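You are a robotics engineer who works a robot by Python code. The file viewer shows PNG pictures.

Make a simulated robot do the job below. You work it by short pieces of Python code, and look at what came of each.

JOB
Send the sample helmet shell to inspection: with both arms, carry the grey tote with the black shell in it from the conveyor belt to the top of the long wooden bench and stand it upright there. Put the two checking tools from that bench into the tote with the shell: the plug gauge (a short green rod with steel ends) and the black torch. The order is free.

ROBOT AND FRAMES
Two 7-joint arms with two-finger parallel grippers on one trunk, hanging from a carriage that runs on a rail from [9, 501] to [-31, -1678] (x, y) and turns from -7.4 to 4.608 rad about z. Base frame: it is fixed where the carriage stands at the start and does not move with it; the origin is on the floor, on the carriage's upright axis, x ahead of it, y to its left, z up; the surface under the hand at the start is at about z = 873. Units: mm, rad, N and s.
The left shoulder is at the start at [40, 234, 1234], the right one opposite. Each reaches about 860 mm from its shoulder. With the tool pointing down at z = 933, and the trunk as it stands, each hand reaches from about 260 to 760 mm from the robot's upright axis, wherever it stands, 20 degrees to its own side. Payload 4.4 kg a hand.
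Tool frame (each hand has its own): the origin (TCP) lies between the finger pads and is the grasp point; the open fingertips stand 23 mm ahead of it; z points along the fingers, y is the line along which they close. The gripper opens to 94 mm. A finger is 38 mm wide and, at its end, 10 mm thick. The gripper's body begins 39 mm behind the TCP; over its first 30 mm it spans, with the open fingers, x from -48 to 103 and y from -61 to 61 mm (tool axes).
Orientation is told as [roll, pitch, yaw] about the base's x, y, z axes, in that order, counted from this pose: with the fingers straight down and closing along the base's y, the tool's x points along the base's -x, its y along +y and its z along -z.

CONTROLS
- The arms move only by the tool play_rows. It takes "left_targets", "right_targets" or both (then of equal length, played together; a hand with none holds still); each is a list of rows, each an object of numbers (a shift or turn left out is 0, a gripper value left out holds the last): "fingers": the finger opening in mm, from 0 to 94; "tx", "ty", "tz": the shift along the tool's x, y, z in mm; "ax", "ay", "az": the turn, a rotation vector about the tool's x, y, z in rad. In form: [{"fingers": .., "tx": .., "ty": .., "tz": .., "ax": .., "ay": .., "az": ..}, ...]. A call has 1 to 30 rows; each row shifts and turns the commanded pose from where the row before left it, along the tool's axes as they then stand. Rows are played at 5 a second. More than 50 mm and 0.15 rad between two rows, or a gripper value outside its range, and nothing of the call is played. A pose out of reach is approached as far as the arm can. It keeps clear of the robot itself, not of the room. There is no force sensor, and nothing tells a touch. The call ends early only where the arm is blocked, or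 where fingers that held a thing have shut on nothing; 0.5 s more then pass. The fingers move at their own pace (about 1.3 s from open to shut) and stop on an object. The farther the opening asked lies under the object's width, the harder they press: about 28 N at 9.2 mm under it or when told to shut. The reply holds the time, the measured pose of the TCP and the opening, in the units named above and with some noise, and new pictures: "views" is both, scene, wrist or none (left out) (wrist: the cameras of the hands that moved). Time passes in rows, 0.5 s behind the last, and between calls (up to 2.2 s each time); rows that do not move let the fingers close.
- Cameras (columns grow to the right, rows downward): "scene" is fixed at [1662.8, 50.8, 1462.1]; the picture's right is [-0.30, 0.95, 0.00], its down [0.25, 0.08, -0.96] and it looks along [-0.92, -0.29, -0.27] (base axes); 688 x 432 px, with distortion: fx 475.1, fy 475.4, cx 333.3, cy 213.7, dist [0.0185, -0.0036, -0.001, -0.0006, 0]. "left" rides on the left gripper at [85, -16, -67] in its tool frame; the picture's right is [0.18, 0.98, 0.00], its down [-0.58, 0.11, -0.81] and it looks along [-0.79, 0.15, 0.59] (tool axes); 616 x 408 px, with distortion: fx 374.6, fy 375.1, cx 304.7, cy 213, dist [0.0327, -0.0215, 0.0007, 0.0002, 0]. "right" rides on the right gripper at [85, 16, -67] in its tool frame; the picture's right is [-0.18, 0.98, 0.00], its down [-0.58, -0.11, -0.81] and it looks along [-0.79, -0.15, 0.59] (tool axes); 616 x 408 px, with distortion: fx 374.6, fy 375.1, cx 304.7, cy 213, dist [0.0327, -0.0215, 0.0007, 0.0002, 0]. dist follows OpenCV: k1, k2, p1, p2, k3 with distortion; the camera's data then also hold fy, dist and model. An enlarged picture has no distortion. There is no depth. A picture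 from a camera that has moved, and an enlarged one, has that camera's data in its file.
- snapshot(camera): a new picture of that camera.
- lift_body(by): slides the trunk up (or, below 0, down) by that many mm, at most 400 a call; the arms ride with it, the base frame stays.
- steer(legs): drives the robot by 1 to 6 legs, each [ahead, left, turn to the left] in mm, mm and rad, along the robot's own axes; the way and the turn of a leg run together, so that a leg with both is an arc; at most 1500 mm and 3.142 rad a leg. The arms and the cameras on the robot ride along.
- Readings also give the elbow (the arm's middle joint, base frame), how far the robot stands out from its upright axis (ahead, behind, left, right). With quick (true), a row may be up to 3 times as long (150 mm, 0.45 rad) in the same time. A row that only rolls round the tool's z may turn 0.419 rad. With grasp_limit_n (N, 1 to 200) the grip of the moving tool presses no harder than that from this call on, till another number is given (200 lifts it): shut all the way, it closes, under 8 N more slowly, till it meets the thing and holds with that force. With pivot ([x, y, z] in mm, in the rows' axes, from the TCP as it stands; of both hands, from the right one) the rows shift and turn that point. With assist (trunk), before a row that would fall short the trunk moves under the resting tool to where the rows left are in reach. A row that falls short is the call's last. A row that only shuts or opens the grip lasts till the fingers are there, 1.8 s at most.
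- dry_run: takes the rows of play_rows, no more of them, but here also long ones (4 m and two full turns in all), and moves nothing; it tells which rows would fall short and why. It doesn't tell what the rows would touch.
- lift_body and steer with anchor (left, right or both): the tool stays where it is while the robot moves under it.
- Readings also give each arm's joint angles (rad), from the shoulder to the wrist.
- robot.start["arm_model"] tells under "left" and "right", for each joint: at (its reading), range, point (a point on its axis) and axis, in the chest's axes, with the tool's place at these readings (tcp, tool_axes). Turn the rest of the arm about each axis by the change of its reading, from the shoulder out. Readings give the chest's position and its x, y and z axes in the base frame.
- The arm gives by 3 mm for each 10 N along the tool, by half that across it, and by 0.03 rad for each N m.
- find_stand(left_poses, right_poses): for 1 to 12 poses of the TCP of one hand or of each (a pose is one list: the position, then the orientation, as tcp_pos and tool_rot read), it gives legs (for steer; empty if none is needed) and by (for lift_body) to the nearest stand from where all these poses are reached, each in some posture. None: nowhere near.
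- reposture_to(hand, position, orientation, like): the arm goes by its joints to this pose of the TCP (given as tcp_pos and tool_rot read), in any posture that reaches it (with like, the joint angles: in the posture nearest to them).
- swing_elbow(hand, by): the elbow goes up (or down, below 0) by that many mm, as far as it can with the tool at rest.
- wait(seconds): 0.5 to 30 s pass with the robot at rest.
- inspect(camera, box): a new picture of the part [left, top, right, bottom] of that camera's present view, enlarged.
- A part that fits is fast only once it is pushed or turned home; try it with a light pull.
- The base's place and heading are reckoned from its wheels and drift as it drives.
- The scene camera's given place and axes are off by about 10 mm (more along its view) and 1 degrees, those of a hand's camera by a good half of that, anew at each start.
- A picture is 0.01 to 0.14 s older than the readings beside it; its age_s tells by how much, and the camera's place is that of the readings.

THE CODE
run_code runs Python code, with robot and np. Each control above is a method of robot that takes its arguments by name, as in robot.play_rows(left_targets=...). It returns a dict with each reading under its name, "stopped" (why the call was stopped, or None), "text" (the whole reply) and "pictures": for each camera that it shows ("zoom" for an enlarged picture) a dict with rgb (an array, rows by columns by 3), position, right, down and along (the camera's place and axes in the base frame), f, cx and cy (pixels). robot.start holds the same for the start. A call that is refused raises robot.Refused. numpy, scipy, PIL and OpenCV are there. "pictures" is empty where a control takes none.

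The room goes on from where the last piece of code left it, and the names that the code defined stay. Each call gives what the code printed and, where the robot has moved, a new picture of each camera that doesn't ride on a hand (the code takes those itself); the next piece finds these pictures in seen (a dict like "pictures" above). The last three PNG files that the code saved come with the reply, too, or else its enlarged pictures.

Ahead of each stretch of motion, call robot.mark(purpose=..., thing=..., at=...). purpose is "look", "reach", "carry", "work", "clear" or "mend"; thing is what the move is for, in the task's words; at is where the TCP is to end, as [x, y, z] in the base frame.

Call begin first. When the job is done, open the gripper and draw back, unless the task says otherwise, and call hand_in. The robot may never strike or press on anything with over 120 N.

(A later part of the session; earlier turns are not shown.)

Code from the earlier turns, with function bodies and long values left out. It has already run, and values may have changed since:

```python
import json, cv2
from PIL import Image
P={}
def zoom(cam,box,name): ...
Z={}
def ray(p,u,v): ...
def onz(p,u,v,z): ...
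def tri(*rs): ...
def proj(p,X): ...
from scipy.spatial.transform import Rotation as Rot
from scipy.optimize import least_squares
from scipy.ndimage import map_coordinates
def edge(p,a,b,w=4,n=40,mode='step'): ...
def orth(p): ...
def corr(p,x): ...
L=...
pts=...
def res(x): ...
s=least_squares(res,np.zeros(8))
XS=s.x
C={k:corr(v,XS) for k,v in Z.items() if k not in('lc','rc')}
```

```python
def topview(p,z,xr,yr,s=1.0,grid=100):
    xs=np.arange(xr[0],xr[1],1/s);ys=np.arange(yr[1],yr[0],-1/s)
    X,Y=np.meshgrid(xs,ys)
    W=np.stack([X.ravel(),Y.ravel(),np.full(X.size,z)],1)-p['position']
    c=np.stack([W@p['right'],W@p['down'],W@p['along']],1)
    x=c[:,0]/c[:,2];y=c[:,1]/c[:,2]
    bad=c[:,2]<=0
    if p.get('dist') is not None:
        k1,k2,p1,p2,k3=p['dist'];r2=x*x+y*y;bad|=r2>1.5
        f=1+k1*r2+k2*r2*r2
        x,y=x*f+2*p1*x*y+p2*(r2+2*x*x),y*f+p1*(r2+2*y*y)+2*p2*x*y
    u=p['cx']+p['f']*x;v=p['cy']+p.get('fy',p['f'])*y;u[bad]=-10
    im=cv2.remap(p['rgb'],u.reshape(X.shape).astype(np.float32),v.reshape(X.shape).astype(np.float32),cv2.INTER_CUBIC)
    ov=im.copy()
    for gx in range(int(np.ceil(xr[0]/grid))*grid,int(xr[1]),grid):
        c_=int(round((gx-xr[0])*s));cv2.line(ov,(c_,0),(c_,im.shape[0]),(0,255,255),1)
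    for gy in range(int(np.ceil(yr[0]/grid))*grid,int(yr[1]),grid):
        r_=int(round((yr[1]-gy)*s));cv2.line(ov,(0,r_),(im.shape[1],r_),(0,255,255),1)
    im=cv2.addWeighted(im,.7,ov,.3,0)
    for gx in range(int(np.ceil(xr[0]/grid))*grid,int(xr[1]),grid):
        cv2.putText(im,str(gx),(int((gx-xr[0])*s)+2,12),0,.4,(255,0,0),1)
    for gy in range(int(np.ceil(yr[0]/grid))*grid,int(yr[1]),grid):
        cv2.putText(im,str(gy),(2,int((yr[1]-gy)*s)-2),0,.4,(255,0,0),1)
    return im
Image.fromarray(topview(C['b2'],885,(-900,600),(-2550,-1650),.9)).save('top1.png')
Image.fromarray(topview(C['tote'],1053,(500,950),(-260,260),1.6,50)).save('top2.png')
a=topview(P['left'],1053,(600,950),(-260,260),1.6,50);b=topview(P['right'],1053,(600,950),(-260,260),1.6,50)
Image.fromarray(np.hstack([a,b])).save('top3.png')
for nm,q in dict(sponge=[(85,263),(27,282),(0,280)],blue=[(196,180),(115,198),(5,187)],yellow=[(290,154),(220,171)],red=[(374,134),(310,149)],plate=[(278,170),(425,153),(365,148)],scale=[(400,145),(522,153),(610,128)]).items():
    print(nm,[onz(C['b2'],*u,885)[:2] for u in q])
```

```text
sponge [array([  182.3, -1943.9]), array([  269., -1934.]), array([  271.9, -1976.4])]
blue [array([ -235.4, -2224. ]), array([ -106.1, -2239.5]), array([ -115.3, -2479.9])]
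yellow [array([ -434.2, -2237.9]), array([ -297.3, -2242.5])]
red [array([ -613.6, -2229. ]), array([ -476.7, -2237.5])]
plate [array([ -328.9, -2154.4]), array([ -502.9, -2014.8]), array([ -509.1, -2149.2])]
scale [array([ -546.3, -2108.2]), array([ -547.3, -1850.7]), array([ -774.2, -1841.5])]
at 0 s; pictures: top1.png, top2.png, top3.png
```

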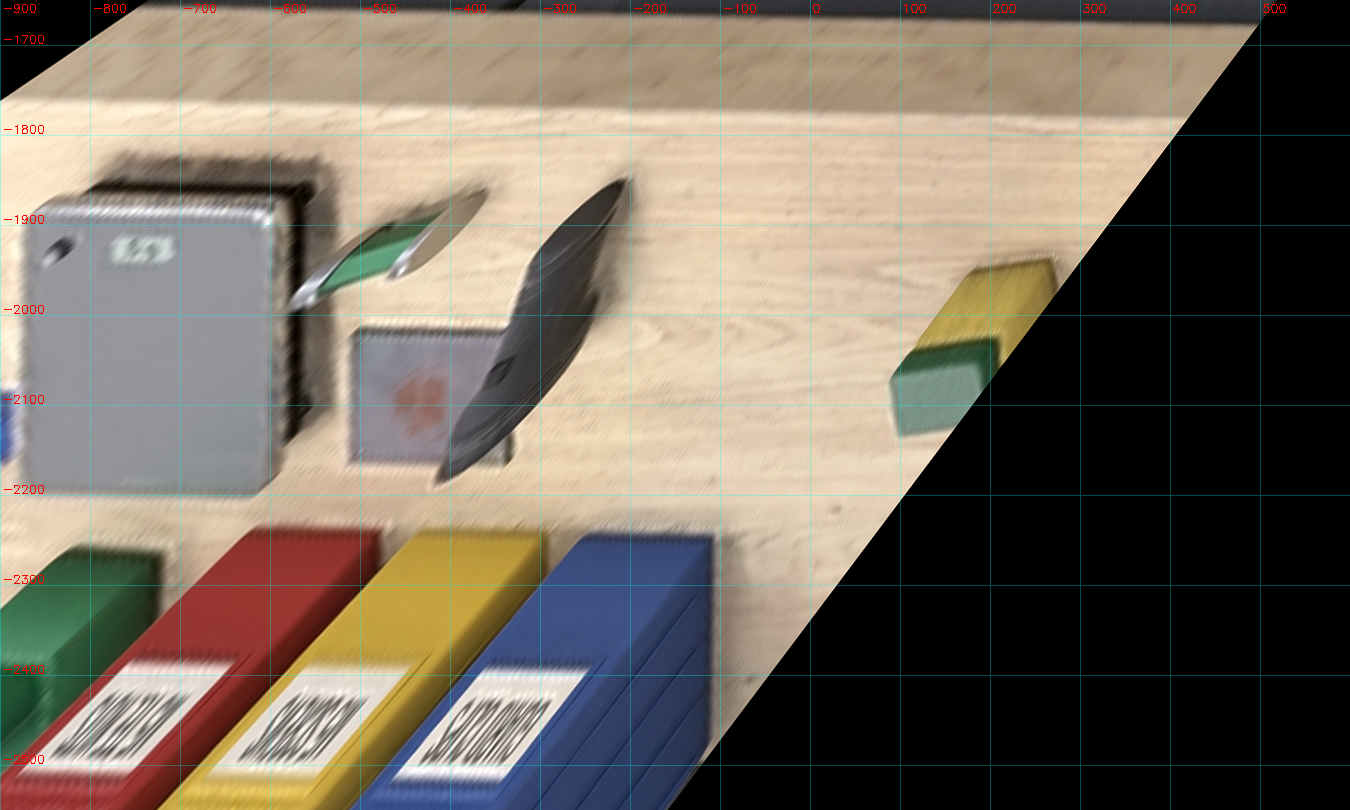

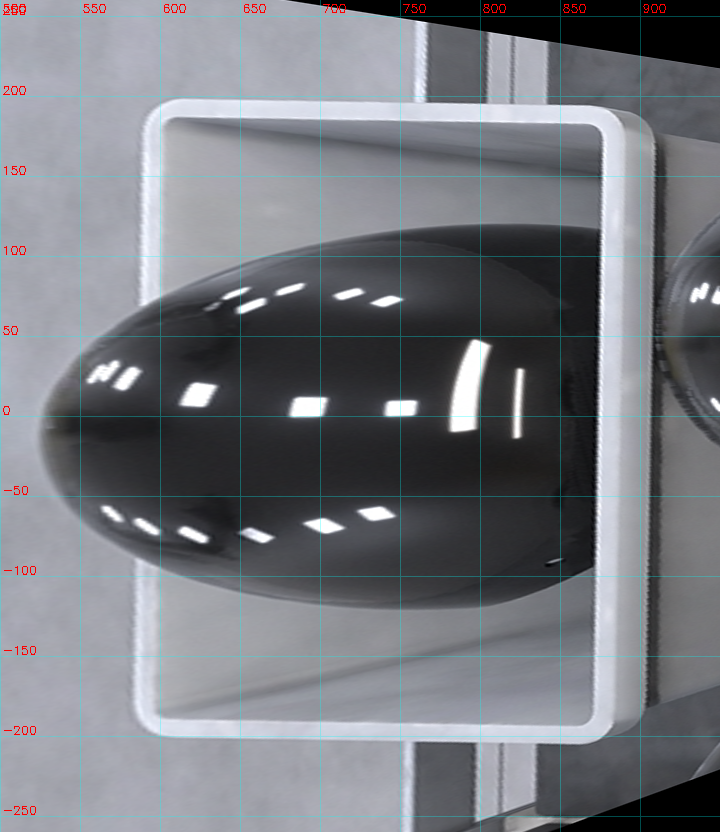

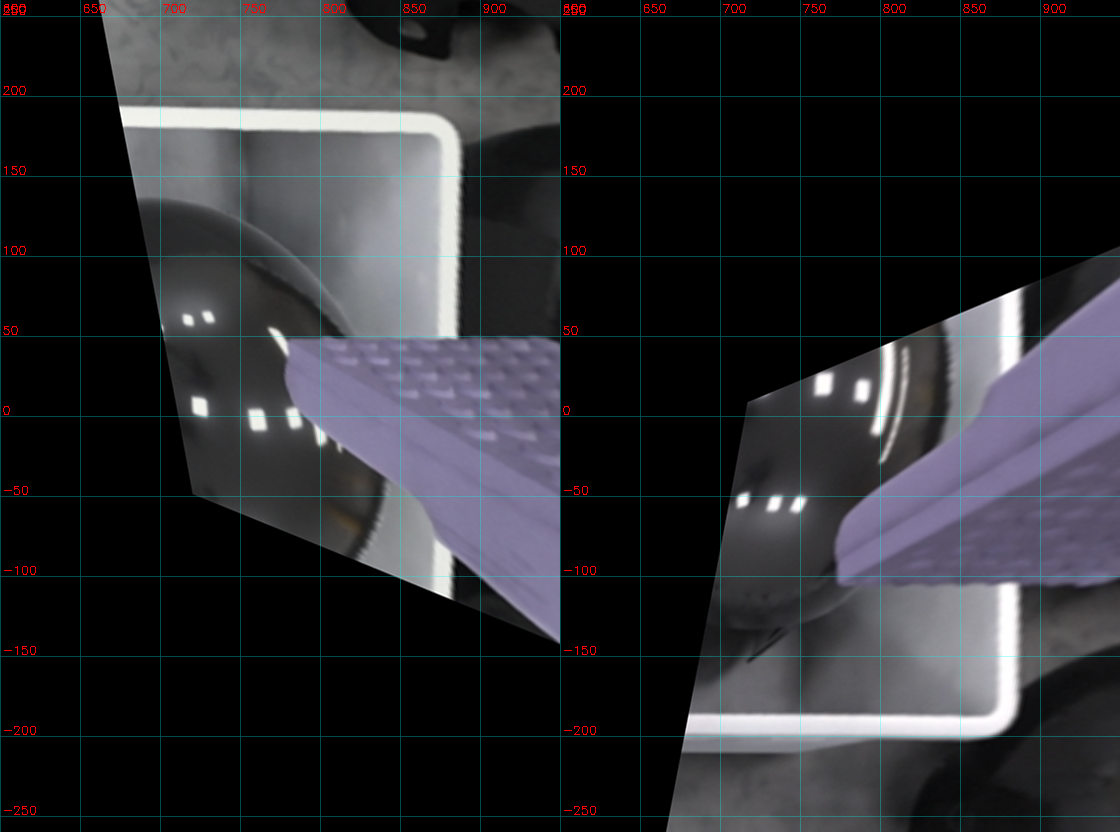

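```python
S=corr(P['scene'],XS)
print('estop',tri(ray(S,204,305),ray(P['right'],120,34)))
print('box corner',tri(ray(C['leg'],393,232),ray(P['right'],124,72)))
print('foot',onz(P['right'],45,185,0),onz(P['right'],232,210,0))
for y in(-400,-420,-440):
    o,d=ray(C['leg'],686,74);print('plate top',o+d*(y-o[1])/d[1])
print('plate in right cam',[onz(P['right'],245,0,z) for z in(900,950,1000)])
for z in(885,):
    a,b=onz(C['tools'],145,227,z+20),onz(C['tools'],250,254,z+14);print('torch',a,b,np.linalg.norm(a-b))
    print('dia',np.linalg.norm((a-S['position'])@S['along'])/2546.6*np.array([45,33]))
    a,b=onz(C['tools'],353,221,z+12),onz(C['tools'],407,195,z+12);print('gauge',a,b,np.linalg.norm(a-b))
    print('dia',np.linalg.norm((a-S['position'])@S['along'])/2546.6*np.array([26,20]))
AM=robot.start['arm_model']
def fk(h,q,full=False):
    m=AM[h];R=np.eye(3);t=np.zeros(3);pts=[]
    for i in range(7):
        a=np.array(m['axis'][i]);a/=np.linalg.norm(a);p=np.array(m['point'][i])
        pts.append(R@p+t)
        Ri=Rot.from_rotvec(a*(q[i]-m['at'][i])).as_matrix()
        t=R@(p-Ri@p)+t;R=R@Ri
    out=(R@np.array(m['tcp'])+t,R@np.array(m['tool_axes']).T)
    return out+(pts,) if full else out
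R0=np.diag([-1.,1,-1])
def rpy2R(r):return Rot.from_euler('xyz',r).as_matrix()@R0
def R2rpy(R):return Rot.from_matrix(R@R0.T).as_euler('xyz')
def toolR(head,tilt,roll=0):
    # fingers lean by tilt toward heading 'head'; camera on the far/upper side
    return Rot.from_euler('z',head).as_matrix()@Rot.from_euler('x',roll).as_matrix()@Rot.from_euler('y',-tilt).as_matrix()@np.diag([1.,-1,-1])
def pose(p,R):return list(map(float,p))+list(map(float,R2rpy(R)))
r=robot.find_stand(left_poses=[pose([-360,-1865,915],toolR(np.radians(-162),.95))],right_poses=[pose([-215,-1865,915],toolR(np.radians(-107),.95))])
print(r['text'])
Z['t2']=zoom('scene',[50,160,130,200],'t2');C['t2']=corr(Z['t2'],XS)
```

```text
estop (array([ 730.8, -587. ,  891.4]), [2.1, 2.1])
box corner (array([ 811.1, -640.9,  849.6]), [0.8, 0.8])
foot [ 1867.9 -2063.2     0. ] [ 2304.  -1074.8     0. ]
plate top [ 448.3 -400.   937.5]
plate top [ 394.4 -420.   914.5]
plate top [ 340.5 -440.   891.5]
plate in right cam [array([ 713.7, -383.9,  900. ]), array([ 692.8, -372.3,  950. ]), array([ 671.9, -360.7, 1000. ])]
torch [ -256.4 -2020.6   905. ] [ -211.2 -1850.    899. ] 176.63863168357776
dia [44.5 32.6]
gauge [ -362.6 -1865.8   897. ] [ -480.7 -1901.8   897. ] 123.48604514693368
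dia [26.2 20.2]
legs: None
by: None
t2 (433, 688, 3) {'position': [1662.8, 50.8, 1462.1], 'right': [-0.3009, 0.9536, 0.0], 'down': [0.2543, 0.0802, -0.9638], 'along': [-0.9191, -0.29, -0.2667], 'f': 4143.5, 'cx': 2453.0, 'cy': 507.5, 'age_s': 0.042}
at 0 s; pictures: scene, t2.png
```

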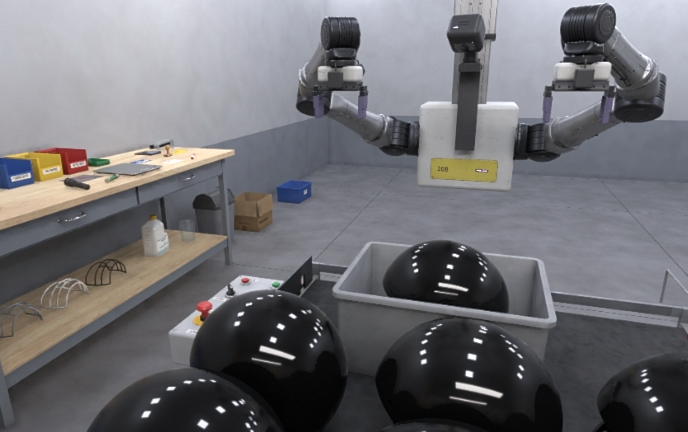

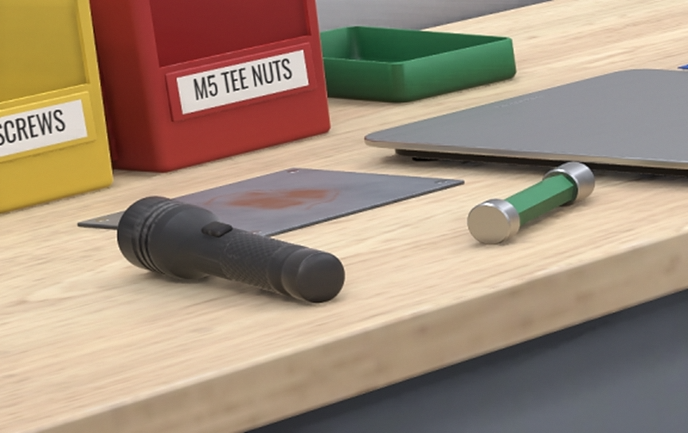

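```python
def Rz(a):return Rot.from_euler('z',a).as_matrix()
def ik(h,p,R,q0,base):
    # base = x,y,heading,chest z
    B=Rz(base[2]);pl=B.T@(np.array(p)-[base[0],base[1],base[3]]);Rl=B.T@R
    lo,hi=np.array(AM[h]['range']).T;q0=np.clip(q0,lo+1e-3,hi-1e-3);mid=(lo+hi)/2
    def f(q):
        a,Ra=fk(h,q)
        return np.r_[(a-pl),300*Rot.from_matrix(Ra@Rl.T).as_rotvec(),2*(q-q0),.7*((q-mid)/(hi-lo)*2)**3]
    s=least_squares(f,q0,bounds=(lo,hi),max_nfev=40)
    return s.x,np.linalg.norm(s.fun[:6])
def railx(y):return 9+(y-501)*(40/2179)
q0={h:np.array(robot.start[h+'_joint angles']) for h in('left','right')}
p0={h:np.array(robot.start[h+'_tcp_pos']) for h in('left','right')}
tg={'left':([-360,-1865,915],np.radians(-163)),'right':([-215,-1865,915],np.radians(-105))}
for y,hd in [(-1300,-115),(-1350,-120),(-1400,-125),(-1300,-125)]:
    base=[railx(y),y,np.radians(hd),1234.4]
    for h in('left','right'):
        ps=Rz(base[2])@p0[h]+[base[0],base[1],0]
        for sg in(1,-1):
            q=q0[h].copy();worst=0
            for t in np.linspace(0,1,9)[1:]:
                R=toolR((base[2]+sg*np.pi)*(1-t)+tg[h][1]*t,.95*t)
                q,e=ik(h,ps*(1-t)+np.array(tg[h][0])*t,R,q,base);worst=max(worst,e)
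            if worst<5:print(y,hd,h,sg,np.round(q,2).tolist(),round(worst,1),'elbow',fk(h,q,True)[2][3])
print(robot.find_stand(right_poses=[pose([-215,-1865,915],toolR(np.radians(-107),.95))])['text'])
print(robot.find_stand(left_poses=[pose([-360,-1865,915],toolR(np.radians(-162),.95))])['text'])
```

```text
-1300 -115 left -1 [1.1, 0.23, -1.46, 1.24, -2.31, 0.5, 0.38] 0.1 elbow [ 373.5  289.6 -164.1]
-1300 -115 right 1 [1.3, 0.14, -1.86, 1.51, -2.86, 1.15, 1.69] 0.1 elbow [ 398.7 -256.4 -110.1]
-1350 -120 left -1 [0.99, 0.35, -1.37, 1.5, -2.58, 0.66, 0.6] 0.1 elbow [ 346.8  334.5 -192.4]
-1350 -120 right 1 [1.36, 0.09, -1.98, 1.64, -2.86, 1.19, 1.8] 0.1 elbow [ 404.6 -239.3  -91.2]
-1400 -125 left -1 [0.91, 0.44, -1.33, 1.7, -2.77, 0.79, 0.78] 0.0 elbow [ 322.9  366.5 -209.1]
-1400 -125 right 1 [1.43, 0.02, -2.09, 1.75, -2.86, 1.23, 1.93] 0.1 elbow [ 409.4 -216.1  -67. ]
-1300 -125 left -1 [1.02, 0.46, -1.35, 1.44, -2.48, 0.58, 0.53] 0.1 elbow [ 340.5  374.9 -176.5]
-1300 -125 right 1 [1.24, -0.05, -1.81, 1.35, -2.86, 1.05, 1.55] 0.0 elbow [ 389.9 -184.  -127.8]
legs: [[-18.9, -1029.0, 0.0]]
by: 0.0
legs: [[-22.4, -1217.5, 0.0], [0.0, 0.0, 1.571]]
by: -200.0
at 0 s; pictures: scene
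```

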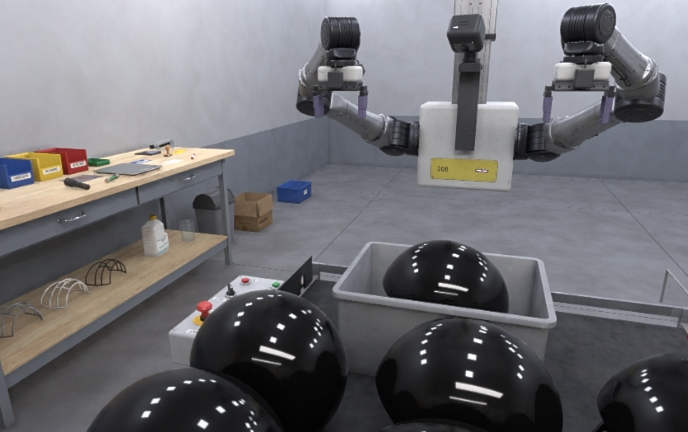

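```python
from scipy.ndimage import gaussian_filter1d
H=('left','right')
def state():
    r=robot.snapshot(camera='scene');return r
def rows_from(p,R,poses,fing=None):
    rows=[]
    for i,(pn,Rn) in enumerate(poses):
        d=R.T@(np.array(pn)-p);a=Rot.from_matrix(R.T@Rn).as_rotvec()
        row=dict(zip(('tx','ty','tz','ax','ay','az'),map(float,np.r_[d,a])))
        if fing is not None and fing[i] is not None:row['fingers']=float(fing[i])
        rows.append(row);p=np.array(pn,float);R=Rn
    return rows
def ease(n,ramp=3):
    v=np.array([min(1,(i+.6)/ramp,(n-i-.4)/ramp) for i in range(n)]);return np.cumsum(v)/v.sum()
def curve(W,n,ramp=3,blend=0.08):
    # W: waypoints [x,y,z,head,tilt]; polyline with rounded corners, eased in time
    W=np.array(W,float);seg=np.maximum(np.linalg.norm(np.diff(W[:,:3],axis=0),axis=1)/45,np.linalg.norm(np.diff(W[:,3:],axis=0),axis=1)/.14)+1e-9
    s=np.r_[0,np.cumsum(seg)]/seg.sum();u=np.linspace(0,1,401)
    D=np.stack([np.interp(u,s,W[:,k]) for k in range(W.shape[1])],1)
    if len(W)>2 and blend>0:
        E=np.vstack([2*D[0]-D[:0:-1],D,2*D[-1]-D[-2::-1]]);D=gaussian_filter1d(E,blend*400,axis=0)[400:801]
    t=ease(n,ramp);return np.stack([np.interp(t,u,D[:,k]) for k in range(W.shape[1])],1)
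def toposes(Q):return [(q[:3],toolR(*q[3:])) for q in Q]
def mx(rows):return (round(max(np.linalg.norm([r['tx'],r['ty'],r['tz']]) for r in rows),1),round(max(np.linalg.norm([r['ax'],r['ay'],r['az']]) for r in rows),3))
T=np.radians(50)
for y,hd in[(-1330,-105),(-1370,-110)]:
    b=np.array([railx(y),y,0]);a=np.radians(hd)
    rel=lambda X:Rz(a).T@(np.array(X)-b)
    for h,X,hh,sg in(('right',[-219,-1880,918],-105,1),('left',[-396,-1876,918],-163,-1)):
        g=rel(X);hr=np.radians(hh)-a
        Q=curve([[*p0[h],sg*np.pi,0],[*(g+[-30,0,140]),hr,T],[*g,hr,T]],30)
        rows=rows_from(p0[h],R0,toposes(Q))
        r=robot.dry_run(**{h+'_targets':rows});print(y,hd,h,g,mx(rows),r['text'])
        q=q0[h]
        for pp,RR in toposes(Q)[2::3]:q,e=ik(h,pp,RR,q,[0,0,0,1234.4])
        print('   ',np.round(q,2).tolist(),round(e,1))
print(r.keys())
```

```text
-1330 -105 right [581.6 -45.4 918. ] (np.float64(34.5), np.float64(0.136)) every row is in reach
    [1.3, 0.38, -1.84, 1.72, -2.81, 1.26, 1.73] 0.0
-1330 -105 left [ 623.5 -217.4  918. ] (np.float64(29.8), np.float64(0.101)) every row is in reach
    [1.34, -0.17, -1.92, 0.9, -1.77, 0.33, 0.26] 0.0
-1370 -110 right [545.5  -7.5 918. ] (np.float64(34.1), np.float64(0.133)) every row is in reach
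    [1.3, 0.33, -1.86, 1.79, -2.83, 1.31, 1.74] 0.0
-1370 -110 left [ 602.3 -175.2  918. ] (np.float64(30.3), np.float64(0.104)) every row is in reach
    [1.28, 0.01, -1.77, 1.19, -2.3, 0.49, 0.68] 0.0
dict_keys(['stopped', 'text', 'every row is in reach', 'pictures'])
at 0 s; pictures: scene
```

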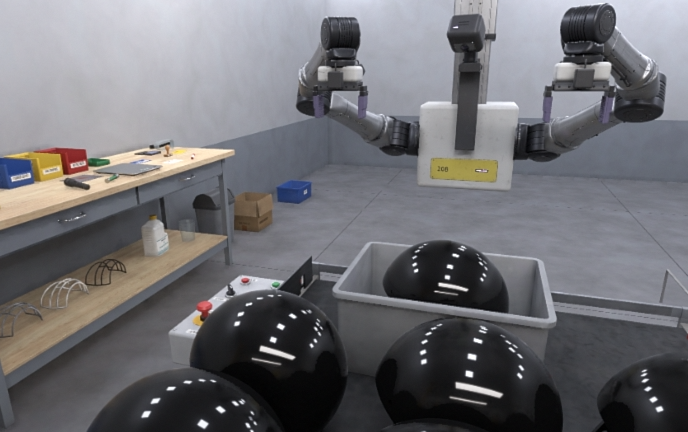

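```python
def legs_to(cur,y,hd,n=2):
    x0,y0,h0=cur;d=np.array([railx(y)-railx(y0),y-y0,0])/n;dh=(hd-h0)/n;out=[]
    for i in range(n):
        v=Rz(h0+dh*(i+.5)).T@d/np.sinc(dh/2/np.pi)
        out.append([float(v[0]),float(v[1]),float(dh)])
    return out
lg=legs_to(robot.start['robot x, y, heading'],-1350,-2.0);print(lg)
robot.mark(purpose='reach',thing='black torch',at=[-219,-1880,918])
r=robot.steer(legs=lg);print(r['text']);last=r
LOG=[]
def snap(tag,cams=('left','right'),save=True):
    out={}
    for c in cams:
        p=robot.snapshot(camera=c)['pictures'][c];out[c]=p
        if save:Image.fromarray(p['rgb']).resize((p['rgb'].shape[1]*2,p['rgb'].shape[0]*2),Image.LANCZOS).save(c+'.png')
    V[tag]=out;return out
V={'start':P}
snap('bench0');
```

```text
[[324.81677726007626, -623.6939007070844, -1.001], [700.3828837738425, -62.959007977226776, -1.001]]
time: 7.3
left_tcp_pos: [-101.3, -1953.0, 1373.2]
left_tool_rot: [0.0, 0.0, -2.069]
left_finger_gap: 93.9
left_joint angles: [2.042, 0.534, -1.492, 1.18, -1.293, 2.011, -2.416]
left_elbow: [161.2, -1826.2, 1389.5]
right_tcp_pos: [-537.7, -1707.4, 1373.2]
right_tool_rot: [-0.001, 0.0, -2.073]
right_finger_gap: 94.1
right_joint angles: [2.068, 0.618, -1.539, 1.201, -1.288, 2.011, -2.489]
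right_elbow: [-554.0, -1413.9, 1390.8]
trunk travel left (down, up): [-371.0, 399.0]
robot x, y, heading: [-24.8, -1335.9, -2.073]
stands out: [633.0, 94.0, 471.0, 496.0]
chest position: [-23.8, -1336.4, 1233.5]
chest axes: [[-0.4798, -0.8774, -0.0003], [0.8774, -0.4798, 0.0003], [-0.0005, -0.0001, 1.0]]
cut short: leg 1, 2
at 7 s; pictures: scene, left.png, right.png
```

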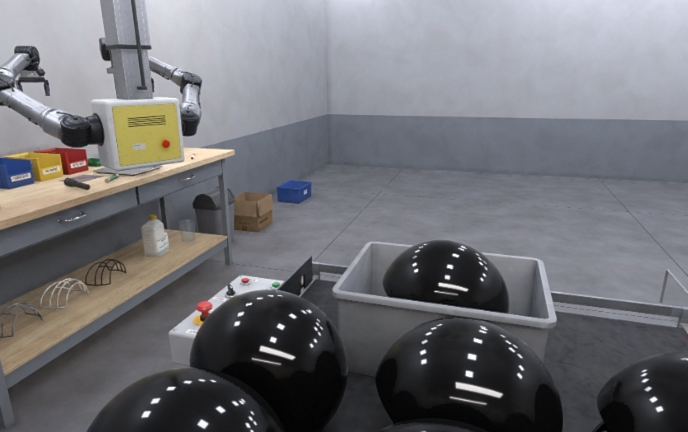

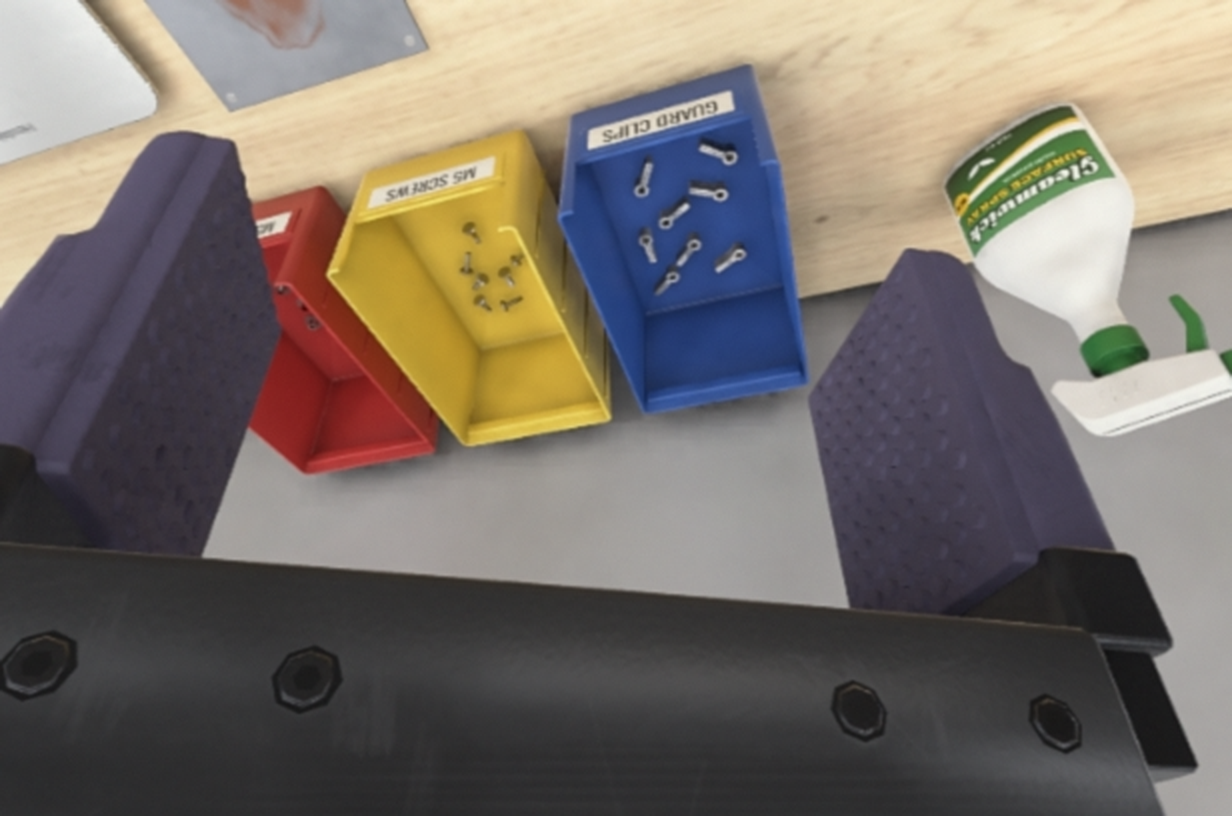

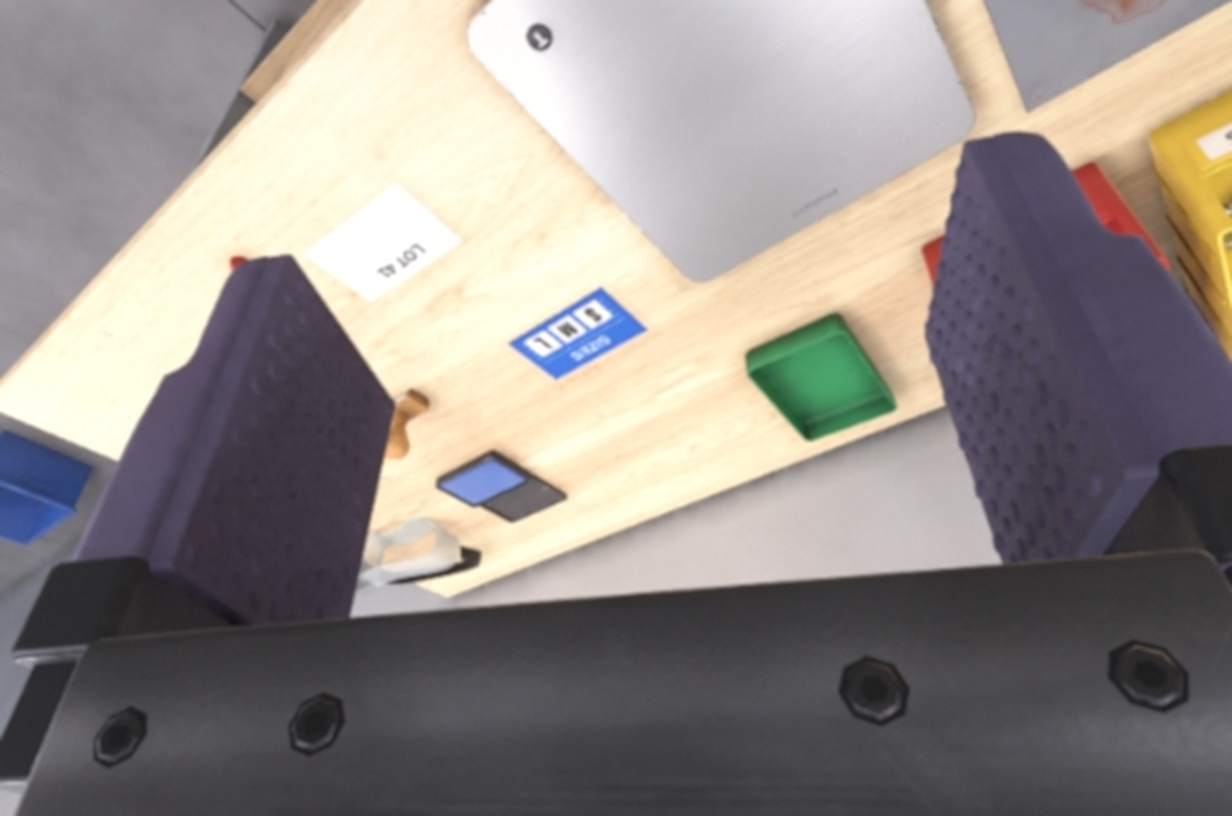

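```python
B=V['bench0']
h2=lambda u,v:((u-.5)/2,(v-.5)/2)
print('plate corner',tri(ray(B['left'],*h2(229,111)),ray(B['right'],*h2(1028,112))),onz(B['left'],*h2(229,111),887),onz(B['right'],*h2(1028,112),887))
print('plate corner2',onz(B['left'],*h2(428,49),887),tri(ray(B['left'],*h2(428,49)),ray(C['t2'],78,223)))
print('blue',onz(B['left'],*h2(752,65),885),tri(ray(B['left'],*h2(752,65)),ray(C['b2'],115,198)))
print('bottle',onz(B['left'],*h2(950,175),885),onz(B['left'],*h2(1070,103),885))
print('edge',onz(B['right'],*h2(360,0),885),onz(B['right'],*h2(0,385),885))
def cur(h,r=None):
    r=r or last;return np.array(r[h+'_tcp_pos']),rpy2R(r[h+'_tool_rot'])
hd=last['robot x, y, heading'][2]
pl,Rl=cur('left');pr,Rr=cur('right')
n=28
QR=curve([[*pr,hd+np.pi,0],[-215,-1862,1030,np.radians(-105),T]],n)
QL=curve([[*pl,hd-np.pi,0],[20,-1830,1130,np.radians(-135),T*.8]],n)
rr=rows_from(pr,Rr,toposes(QR),[None]*(n-8)+[70]*8);rl=rows_from(pl,Rl,toposes(QL),[None]*(n-8)+[60]*8)
print(mx(rr),mx(rl),robot.dry_run(left_targets=rl,right_targets=rr)['text'])
```

```text
plate corner (array([ -440.7, -2078.3,   922.7]), [0.7, 0.7]) [ -465.3 -2092.    887. ] [ -438.1 -2109.2   887. ]
plate corner2 [ -291.6 -2096.4   887. ] (array([ -281.3, -2094. ,   902.2]), [5.9, 5.9])
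blue [  -66.3 -2183.5   885. ] (array([  -63.9, -2179.2,   898.1]), [3.8, 3.8])
bottle [   78.4 -2332.    885. ] [  164.6 -2292.    885. ]
edge [ -777.6 -1723.4   885. ] [-1456.1 -1718.6   885. ]
(np.float64(19.7), np.float64(0.12)) (np.float64(11.8), np.float64(0.117)) every row is in reach
at 7 s; pictures: scene
```

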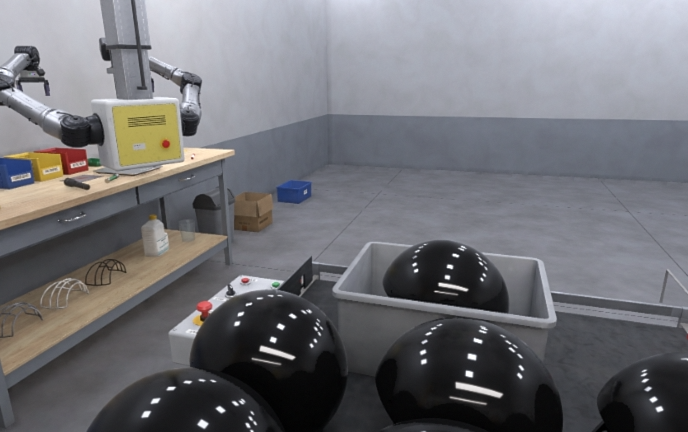

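```python
NOM={'left':dict(pos=[85,-16,-67]),'right':dict(pos=[85,16,-67])}
TC={}
for h in H:
    r=robot.snapshot(camera=h);p=r['pictures'][h]
    t,R=cur(h);q=dict(p);q['position']=R.T@(p['position']-t)
    for k in('right','down','along'):q[k]=R.T@p[k]
    TC[h]=q;print(h,q['position'],[np.round(q[k],4).tolist() for k in('right','down','along')])
    im=cv2.resize(P[h]['rgb'],None,fx=2,fy=2,interpolation=cv2.INTER_CUBIC)
    for sy in(-47,47):
        c=proj(q,[[19,sy,-23],[19,sy,23],[-19,sy,23],[-19,sy,-23]])*2+.5
        cv2.polylines(im,[np.round(c).astype(np.int32)],True,(255,0,0),1)
    Image.fromarray(im).save(h+'.png')
```

```text
left [ 85.9 -17.4 -67.9] [[0.1814, 0.9834, 0.0011], [-0.5833, 0.1084, -0.805], [-0.7918, 0.1453, 0.5933]]
right [ 85.5  16.4 -69.2] [[-0.1818, 0.9833, -0.0007], [-0.5826, -0.1082, -0.8055], [-0.7922, -0.146, 0.5925]]
at 7 s; pictures: left.png, right.png
```

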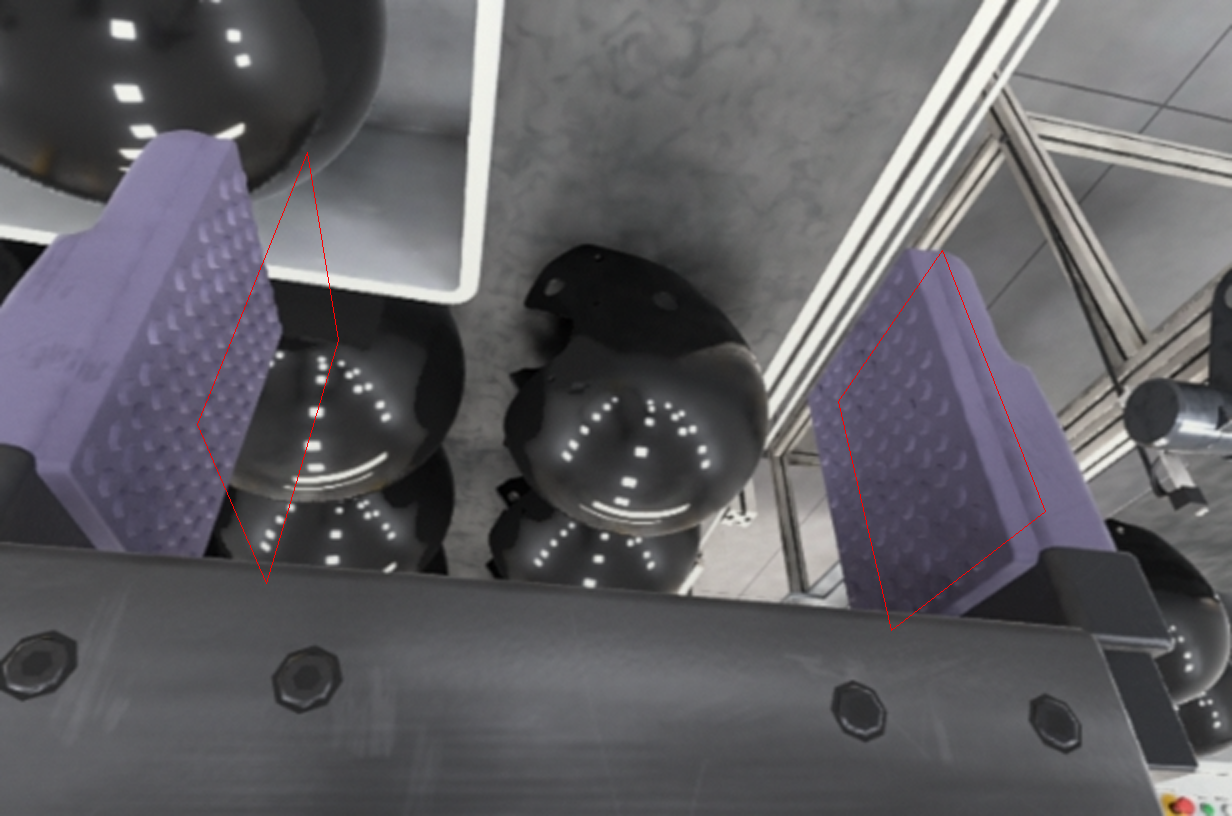

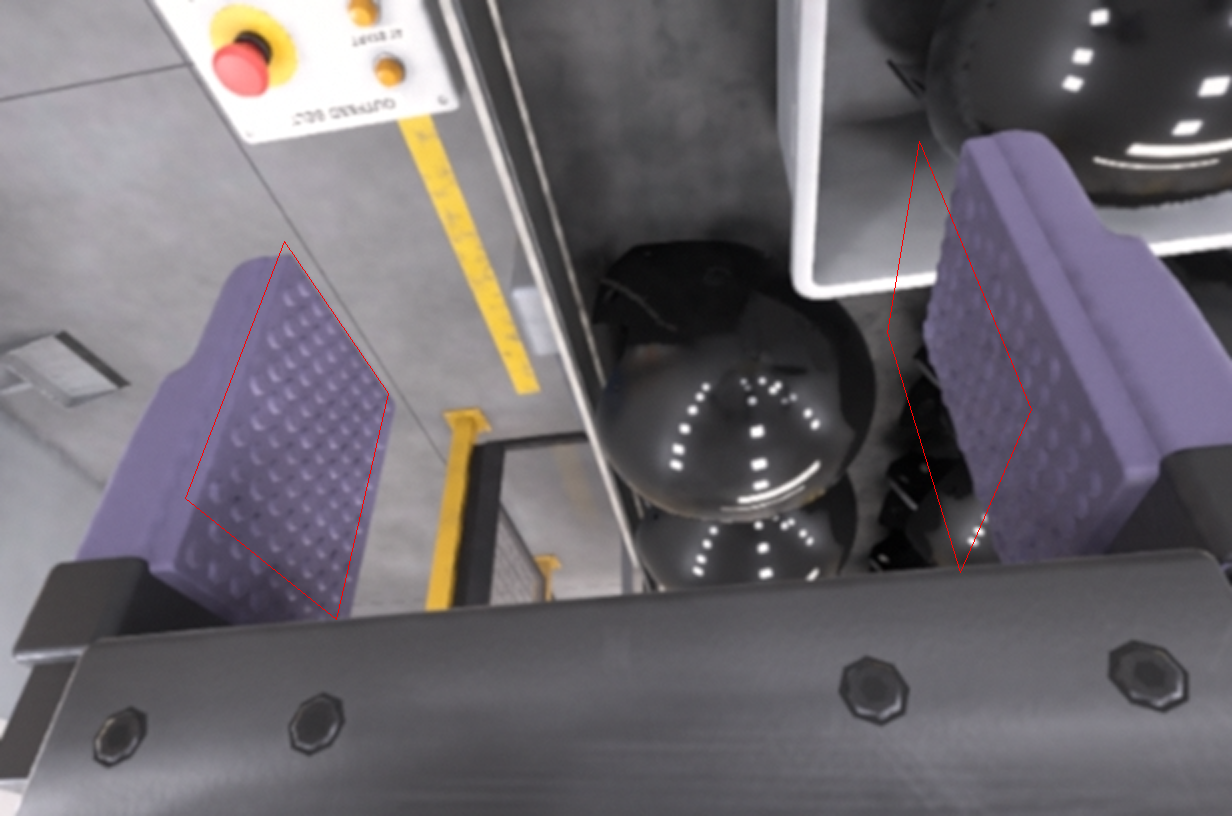

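```python
for h,sg in(('left',1),('right',-1)):
    TC[h]['position']=np.array([85,-16*sg,-67.]);TC[h]['right']=np.array([.1825*sg,.9832,0]);TC[h]['down']=np.array([-.5820,.1080*sg,-.8060]);TC[h]['along']=np.array([-.7925,.1471*sg,.5919])
OB={'left':[(236,141),(281,328),(70,472),(906,250),(808,398),(1016,568),(38,665),(307,679),(859,711),(1056,723),None,(1091,629)],
    'right':[(292,255),(395,405),(178,575),(963,143),(925,332),(1124,474),(120,736),(316,724),(874,690),(1148,676),(88,640),(1212,550)]}
def geo(g):
    gt,gb,zb,xs,zs,a,b,xr,yr,w=g
    return [[w,-gt,23],[-w,-gt,23],[w,-gb,zb],[w,gt,23],[-w,gt,23],[w,gb,zb],[xs,-a,zs],[xs,-b,zs],[xs,b,zs],[xs,a,zs],[xr,-yr,-39],[xr,yr,-39]]
def res2(x):
    r=[];G=geo(x[12:])
    for i,h in enumerate(H):
        c=corr(TC[h],x[6*i:6*i+6])
        for X,uv in zip(G,OB[h]):
            if uv:r+=list((proj(c,X)[0]-h2(*uv))/.8)
        r+=list(x[6*i:6*i+3]/.008)+list(x[6*i+3:6*i+6]/4)
    r+=[(x[12]-47.5)/.5,(x[21]-18.7)/.5,(x[13]-x[12])/.5]
    return np.array(r)
s=least_squares(res2,np.r_[np.zeros(12),47.5,47.5,-26,20,-48,38,20,20,50,19]);XH={'left':s.x[:6],'right':s.x[6:12]}
for h in H:print(h,np.degrees(XH[h][:3]).round(2).tolist(),XH[h][3:],corr(TC[h],XH[h])['position'])
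print(s.x[12:],np.sqrt(np.mean(s.fun**2)))
cc=lambda tag,h:corr(V[tag][h],XH[h])
print('plate corner',tri(ray(cc('bench0','left'),*h2(229,111)),ray(cc('bench0','right'),*h2(1028,112))))
print('plate corner2',tri(ray(cc('bench0','left'),*h2(428,49)),ray(C['t2'],78,223)))
print('blue',tri(ray(cc('bench0','left'),*h2(752,65)),ray(C['b2'],115,198)))
n=26
QR=curve([[*pr,hd+np.pi,0],[-172,-1835,1045,np.radians(-106),T]],n)
QL=curve([[*pl,hd-np.pi,0],[40,-1830,1150,np.radians(-140),T]],n)
rr=rows_from(pr,Rr,toposes(QR),[None]*(n-8)+[70]*8);rl=rows_from(pl,Rl,toposes(QL),[None]*(n-8)+[60]*8)
print(mx(rr),mx(rl),robot.dry_run(left_targets=rl,right_targets=rr)['text'])
```

```text
left [-0.23, 0.29, -0.37] [ 5.4 -0.3  1.7] [ 84.8 -10.5 -65.8]
right [0.09, -0.64, 0.57] [-1.8 -0.5  2.6] [ 83.5  13.9 -65.1]
[ 47.8  47.8 -28.7  26.3 -48.2  39.4  21.7  25.2  47.6  18.3] 0.9270991953576279
plate corner (array([ -447.9, -2092.2,   905.8]), [0.1, 0.1])
plate corner2 (array([ -279.6, -2097.8,   901.8]), [2.1, 2.1])
blue (array([  -60.7, -2179.9,   899.6]), [0.6, 0.6])
(np.float64(21.9), np.float64(0.131)) (np.float64(12.6), np.float64(0.125)) left hand would fall short: row 25 (row 25: joint 4 at its end (1 is at the shoulder); short by 5.0 mm and 0.052 rad; the last pose is in reach with the trunk moved by -100.0 mm; with assist the robot looks for a place from which the rows are in reach)
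at 7 s; pictures: scene
```

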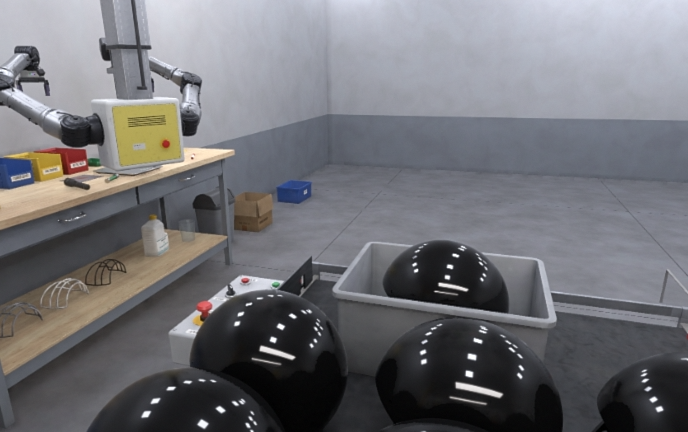

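```python
QL=curve([[*pl,hd-np.pi,0],[0,-1950,1200,np.radians(-140),T*.8]],n)
rl=rows_from(pl,Rl,toposes(QL),[None]*(n-8)+[60]*8)
d=robot.dry_run(left_targets=rl,right_targets=rr)['text'];print(d)
CMD={}
def show(r):
    print('\n'.join(l for l in r['text'].split('\n') if not l.startswith(('chest axes','stands'))),'\nstopped:',r['stopped'])
ST={}
if d.startswith('every'):
    robot.mark(purpose='reach',thing='black torch',at=[-170,-1830,934])
    last=robot.play_rows(left_targets=rl,right_targets=rr);show(last)
    CMD['left']=QL[-1];CMD['right']=QR[-1]
    snap('pre1');ST['pre1']=last
```

```text
every row is in reach
time: 12.8
left_tcp_pos: [-2.1, -1948.3, 1200.4]
left_tool_rot: [0.0, 0.696, 0.698]
left_finger_gap: 60.4
left_joint angles: [2.269, 1.157, -2.143, 2.054, -1.656, 0.906, 0.571]
left_elbow: [383.4, -1769.1, 1330.6]
right_tcp_pos: [-173.5, -1834.4, 1045.2]
right_tool_rot: [-0.006, 0.87, 1.29]
right_finger_gap: 70.2
right_joint angles: [1.782, 0.014, -2.021, 1.834, -2.41, 1.23, 1.927]
right_elbow: [-405.2, -1594.2, 1299.3]
left joints allow a turn about the tool's z of: [3.491, -2.443]
right joints allow a turn about the tool's z of: [1.745, -2.094]
trunk travel left (down, up): [-371.0, 399.0]
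robot x, y, heading: [-24.7, -1336.2, -2.073]
chest position: [-24.3, -1337.5, 1233.8] 
stopped: None
at 13 s; pictures: scene, left.png, right.png
```

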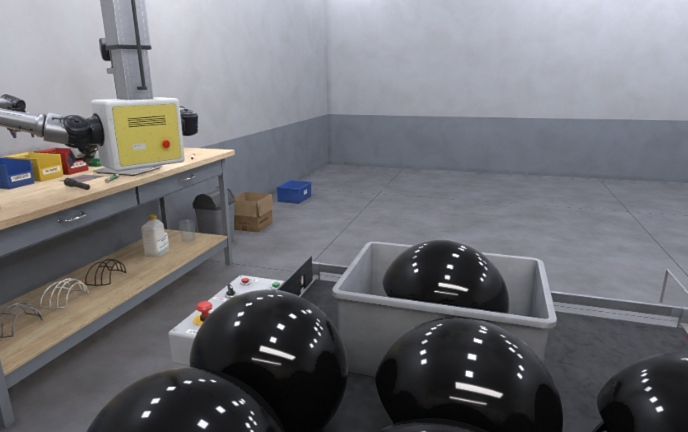

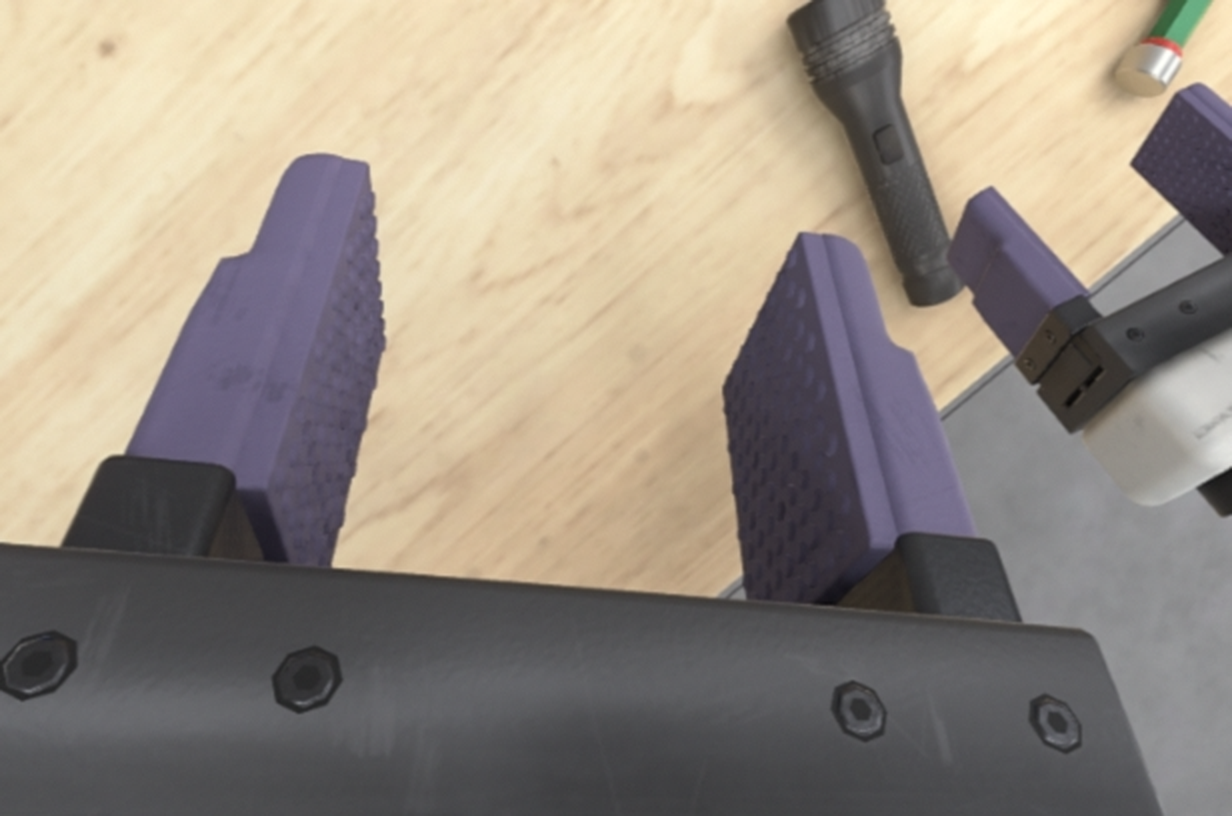

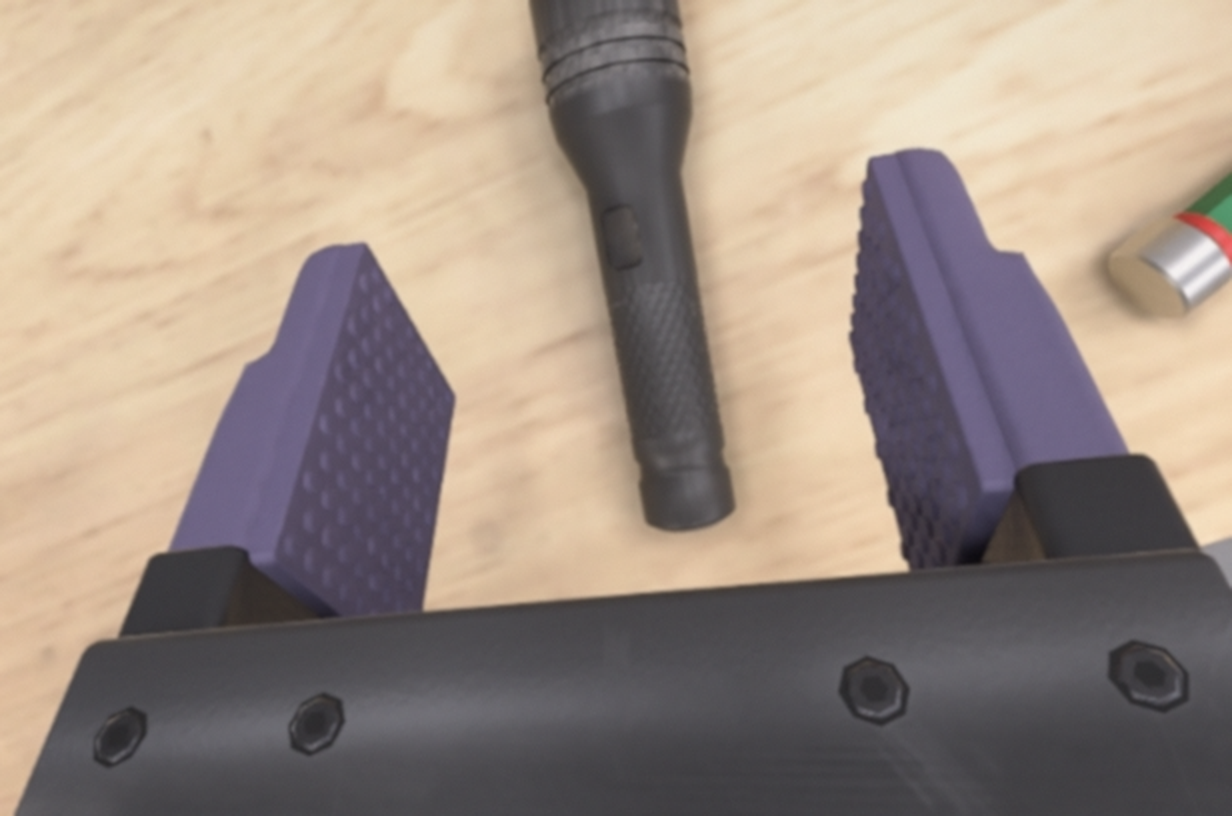

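```python
cl,cr=cc('pre1','left'),cc('pre1','right')
print('button',tri(ray(cl,*h2(888,145)),ray(cr,*h2(622,237)),),tri(ray(cr,*h2(622,237)),ray(C['t2'],217,227)))
print('gauge end',tri(ray(cl,*h2(1140,83)),ray(cr,*h2(1147,286))),tri(ray(cr,*h2(1147,286)),ray(C['t2'],488,223)))
t,R=cur('right')
for X in([18.3,-35.9,23],[-18.3,35.9,23],[18.3,35.9,23]):print(proj(cl,t+R@X)*2+.5)
def planeimg(p,z,xr,yr,s=2):
    xs=np.arange(xr[0],xr[1],1/s);ys=np.arange(yr[1],yr[0],-1/s);X,Y=np.meshgrid(xs,ys)
    uv=proj(p,np.stack([X.ravel(),Y.ravel(),np.full(X.size,z)],1)).reshape(*X.shape,2).astype(np.float32)
    return cv2.remap(p['rgb'],uv[...,0],uv[...,1],cv2.INTER_CUBIC)
def hp(im):
    g=im[...,2].astype(np.float32);return cv2.GaussianBlur(g,(0,0),1.5)-cv2.GaussianBlur(g,(0,0),12)
for z in(895,900,905,910):
    a=hp(planeimg(cl,z,(-170,-30),(-2010,-1910)));b=hp(planeimg(cr,z,(-170,-30),(-2010,-1910)))
    m=cv2.matchTemplate(a,b[20:-60,20:-20],cv2.TM_CCOEFF_NORMED);_,v,_,l=cv2.minMaxLoc(m);print(z,round(v,2),(np.array(l)-20)/2)
Image.fromarray(np.hstack([topview(c,917,(-350,-100),(-2010,-1750),2.6,50) for c in(cl,cr)])).save('top1.png')
for uv in[(640,490),(733,485),(611,300),(699,295),(632,440),(722,435),(548,95),(690,80),(689,530)]:print(uv,onz(cr,*h2(*uv),917))
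```

```text
button (array([ -175.6, -1880.4,   938.9]), [0.1, 0.1]) (array([ -175. , -1881.8,   935. ]), [0.6, 0.6])
gauge end (array([ -302.9, -1810.8,   920.7]), [0.9, 0.9]) (array([ -304.7, -1810.1,   913.7]), [0.9, 0.9])
[[981.3 186.3]]
[[1119.3  165.3]]
[[1164.9   94.5]]
895 0.58 [-5.5 -5.5]
900 0.62 [-2.5 -3. ]
905 0.62 [ 0.  -0.5]
910 0.65 [10. 19.]
(640, 490) [ -148.3 -1809.8   917. ]
(733, 485) [ -176.1 -1800.4   917. ]
(611, 300) [ -163.5 -1868.8   917. ]
(699, 295) [ -189.2 -1858.9   917. ]
(632, 440) [ -152.2 -1825.6   917. ]
(722, 435) [ -179.  -1816.2   917. ]
(548, 95) [ -170.3 -1934.7   917. ]
(690, 80) [ -211.4 -1919.1   917. ]
(689, 530) [ -157.8 -1792.3   917. ]
at 13 s; pictures: top1.png
```

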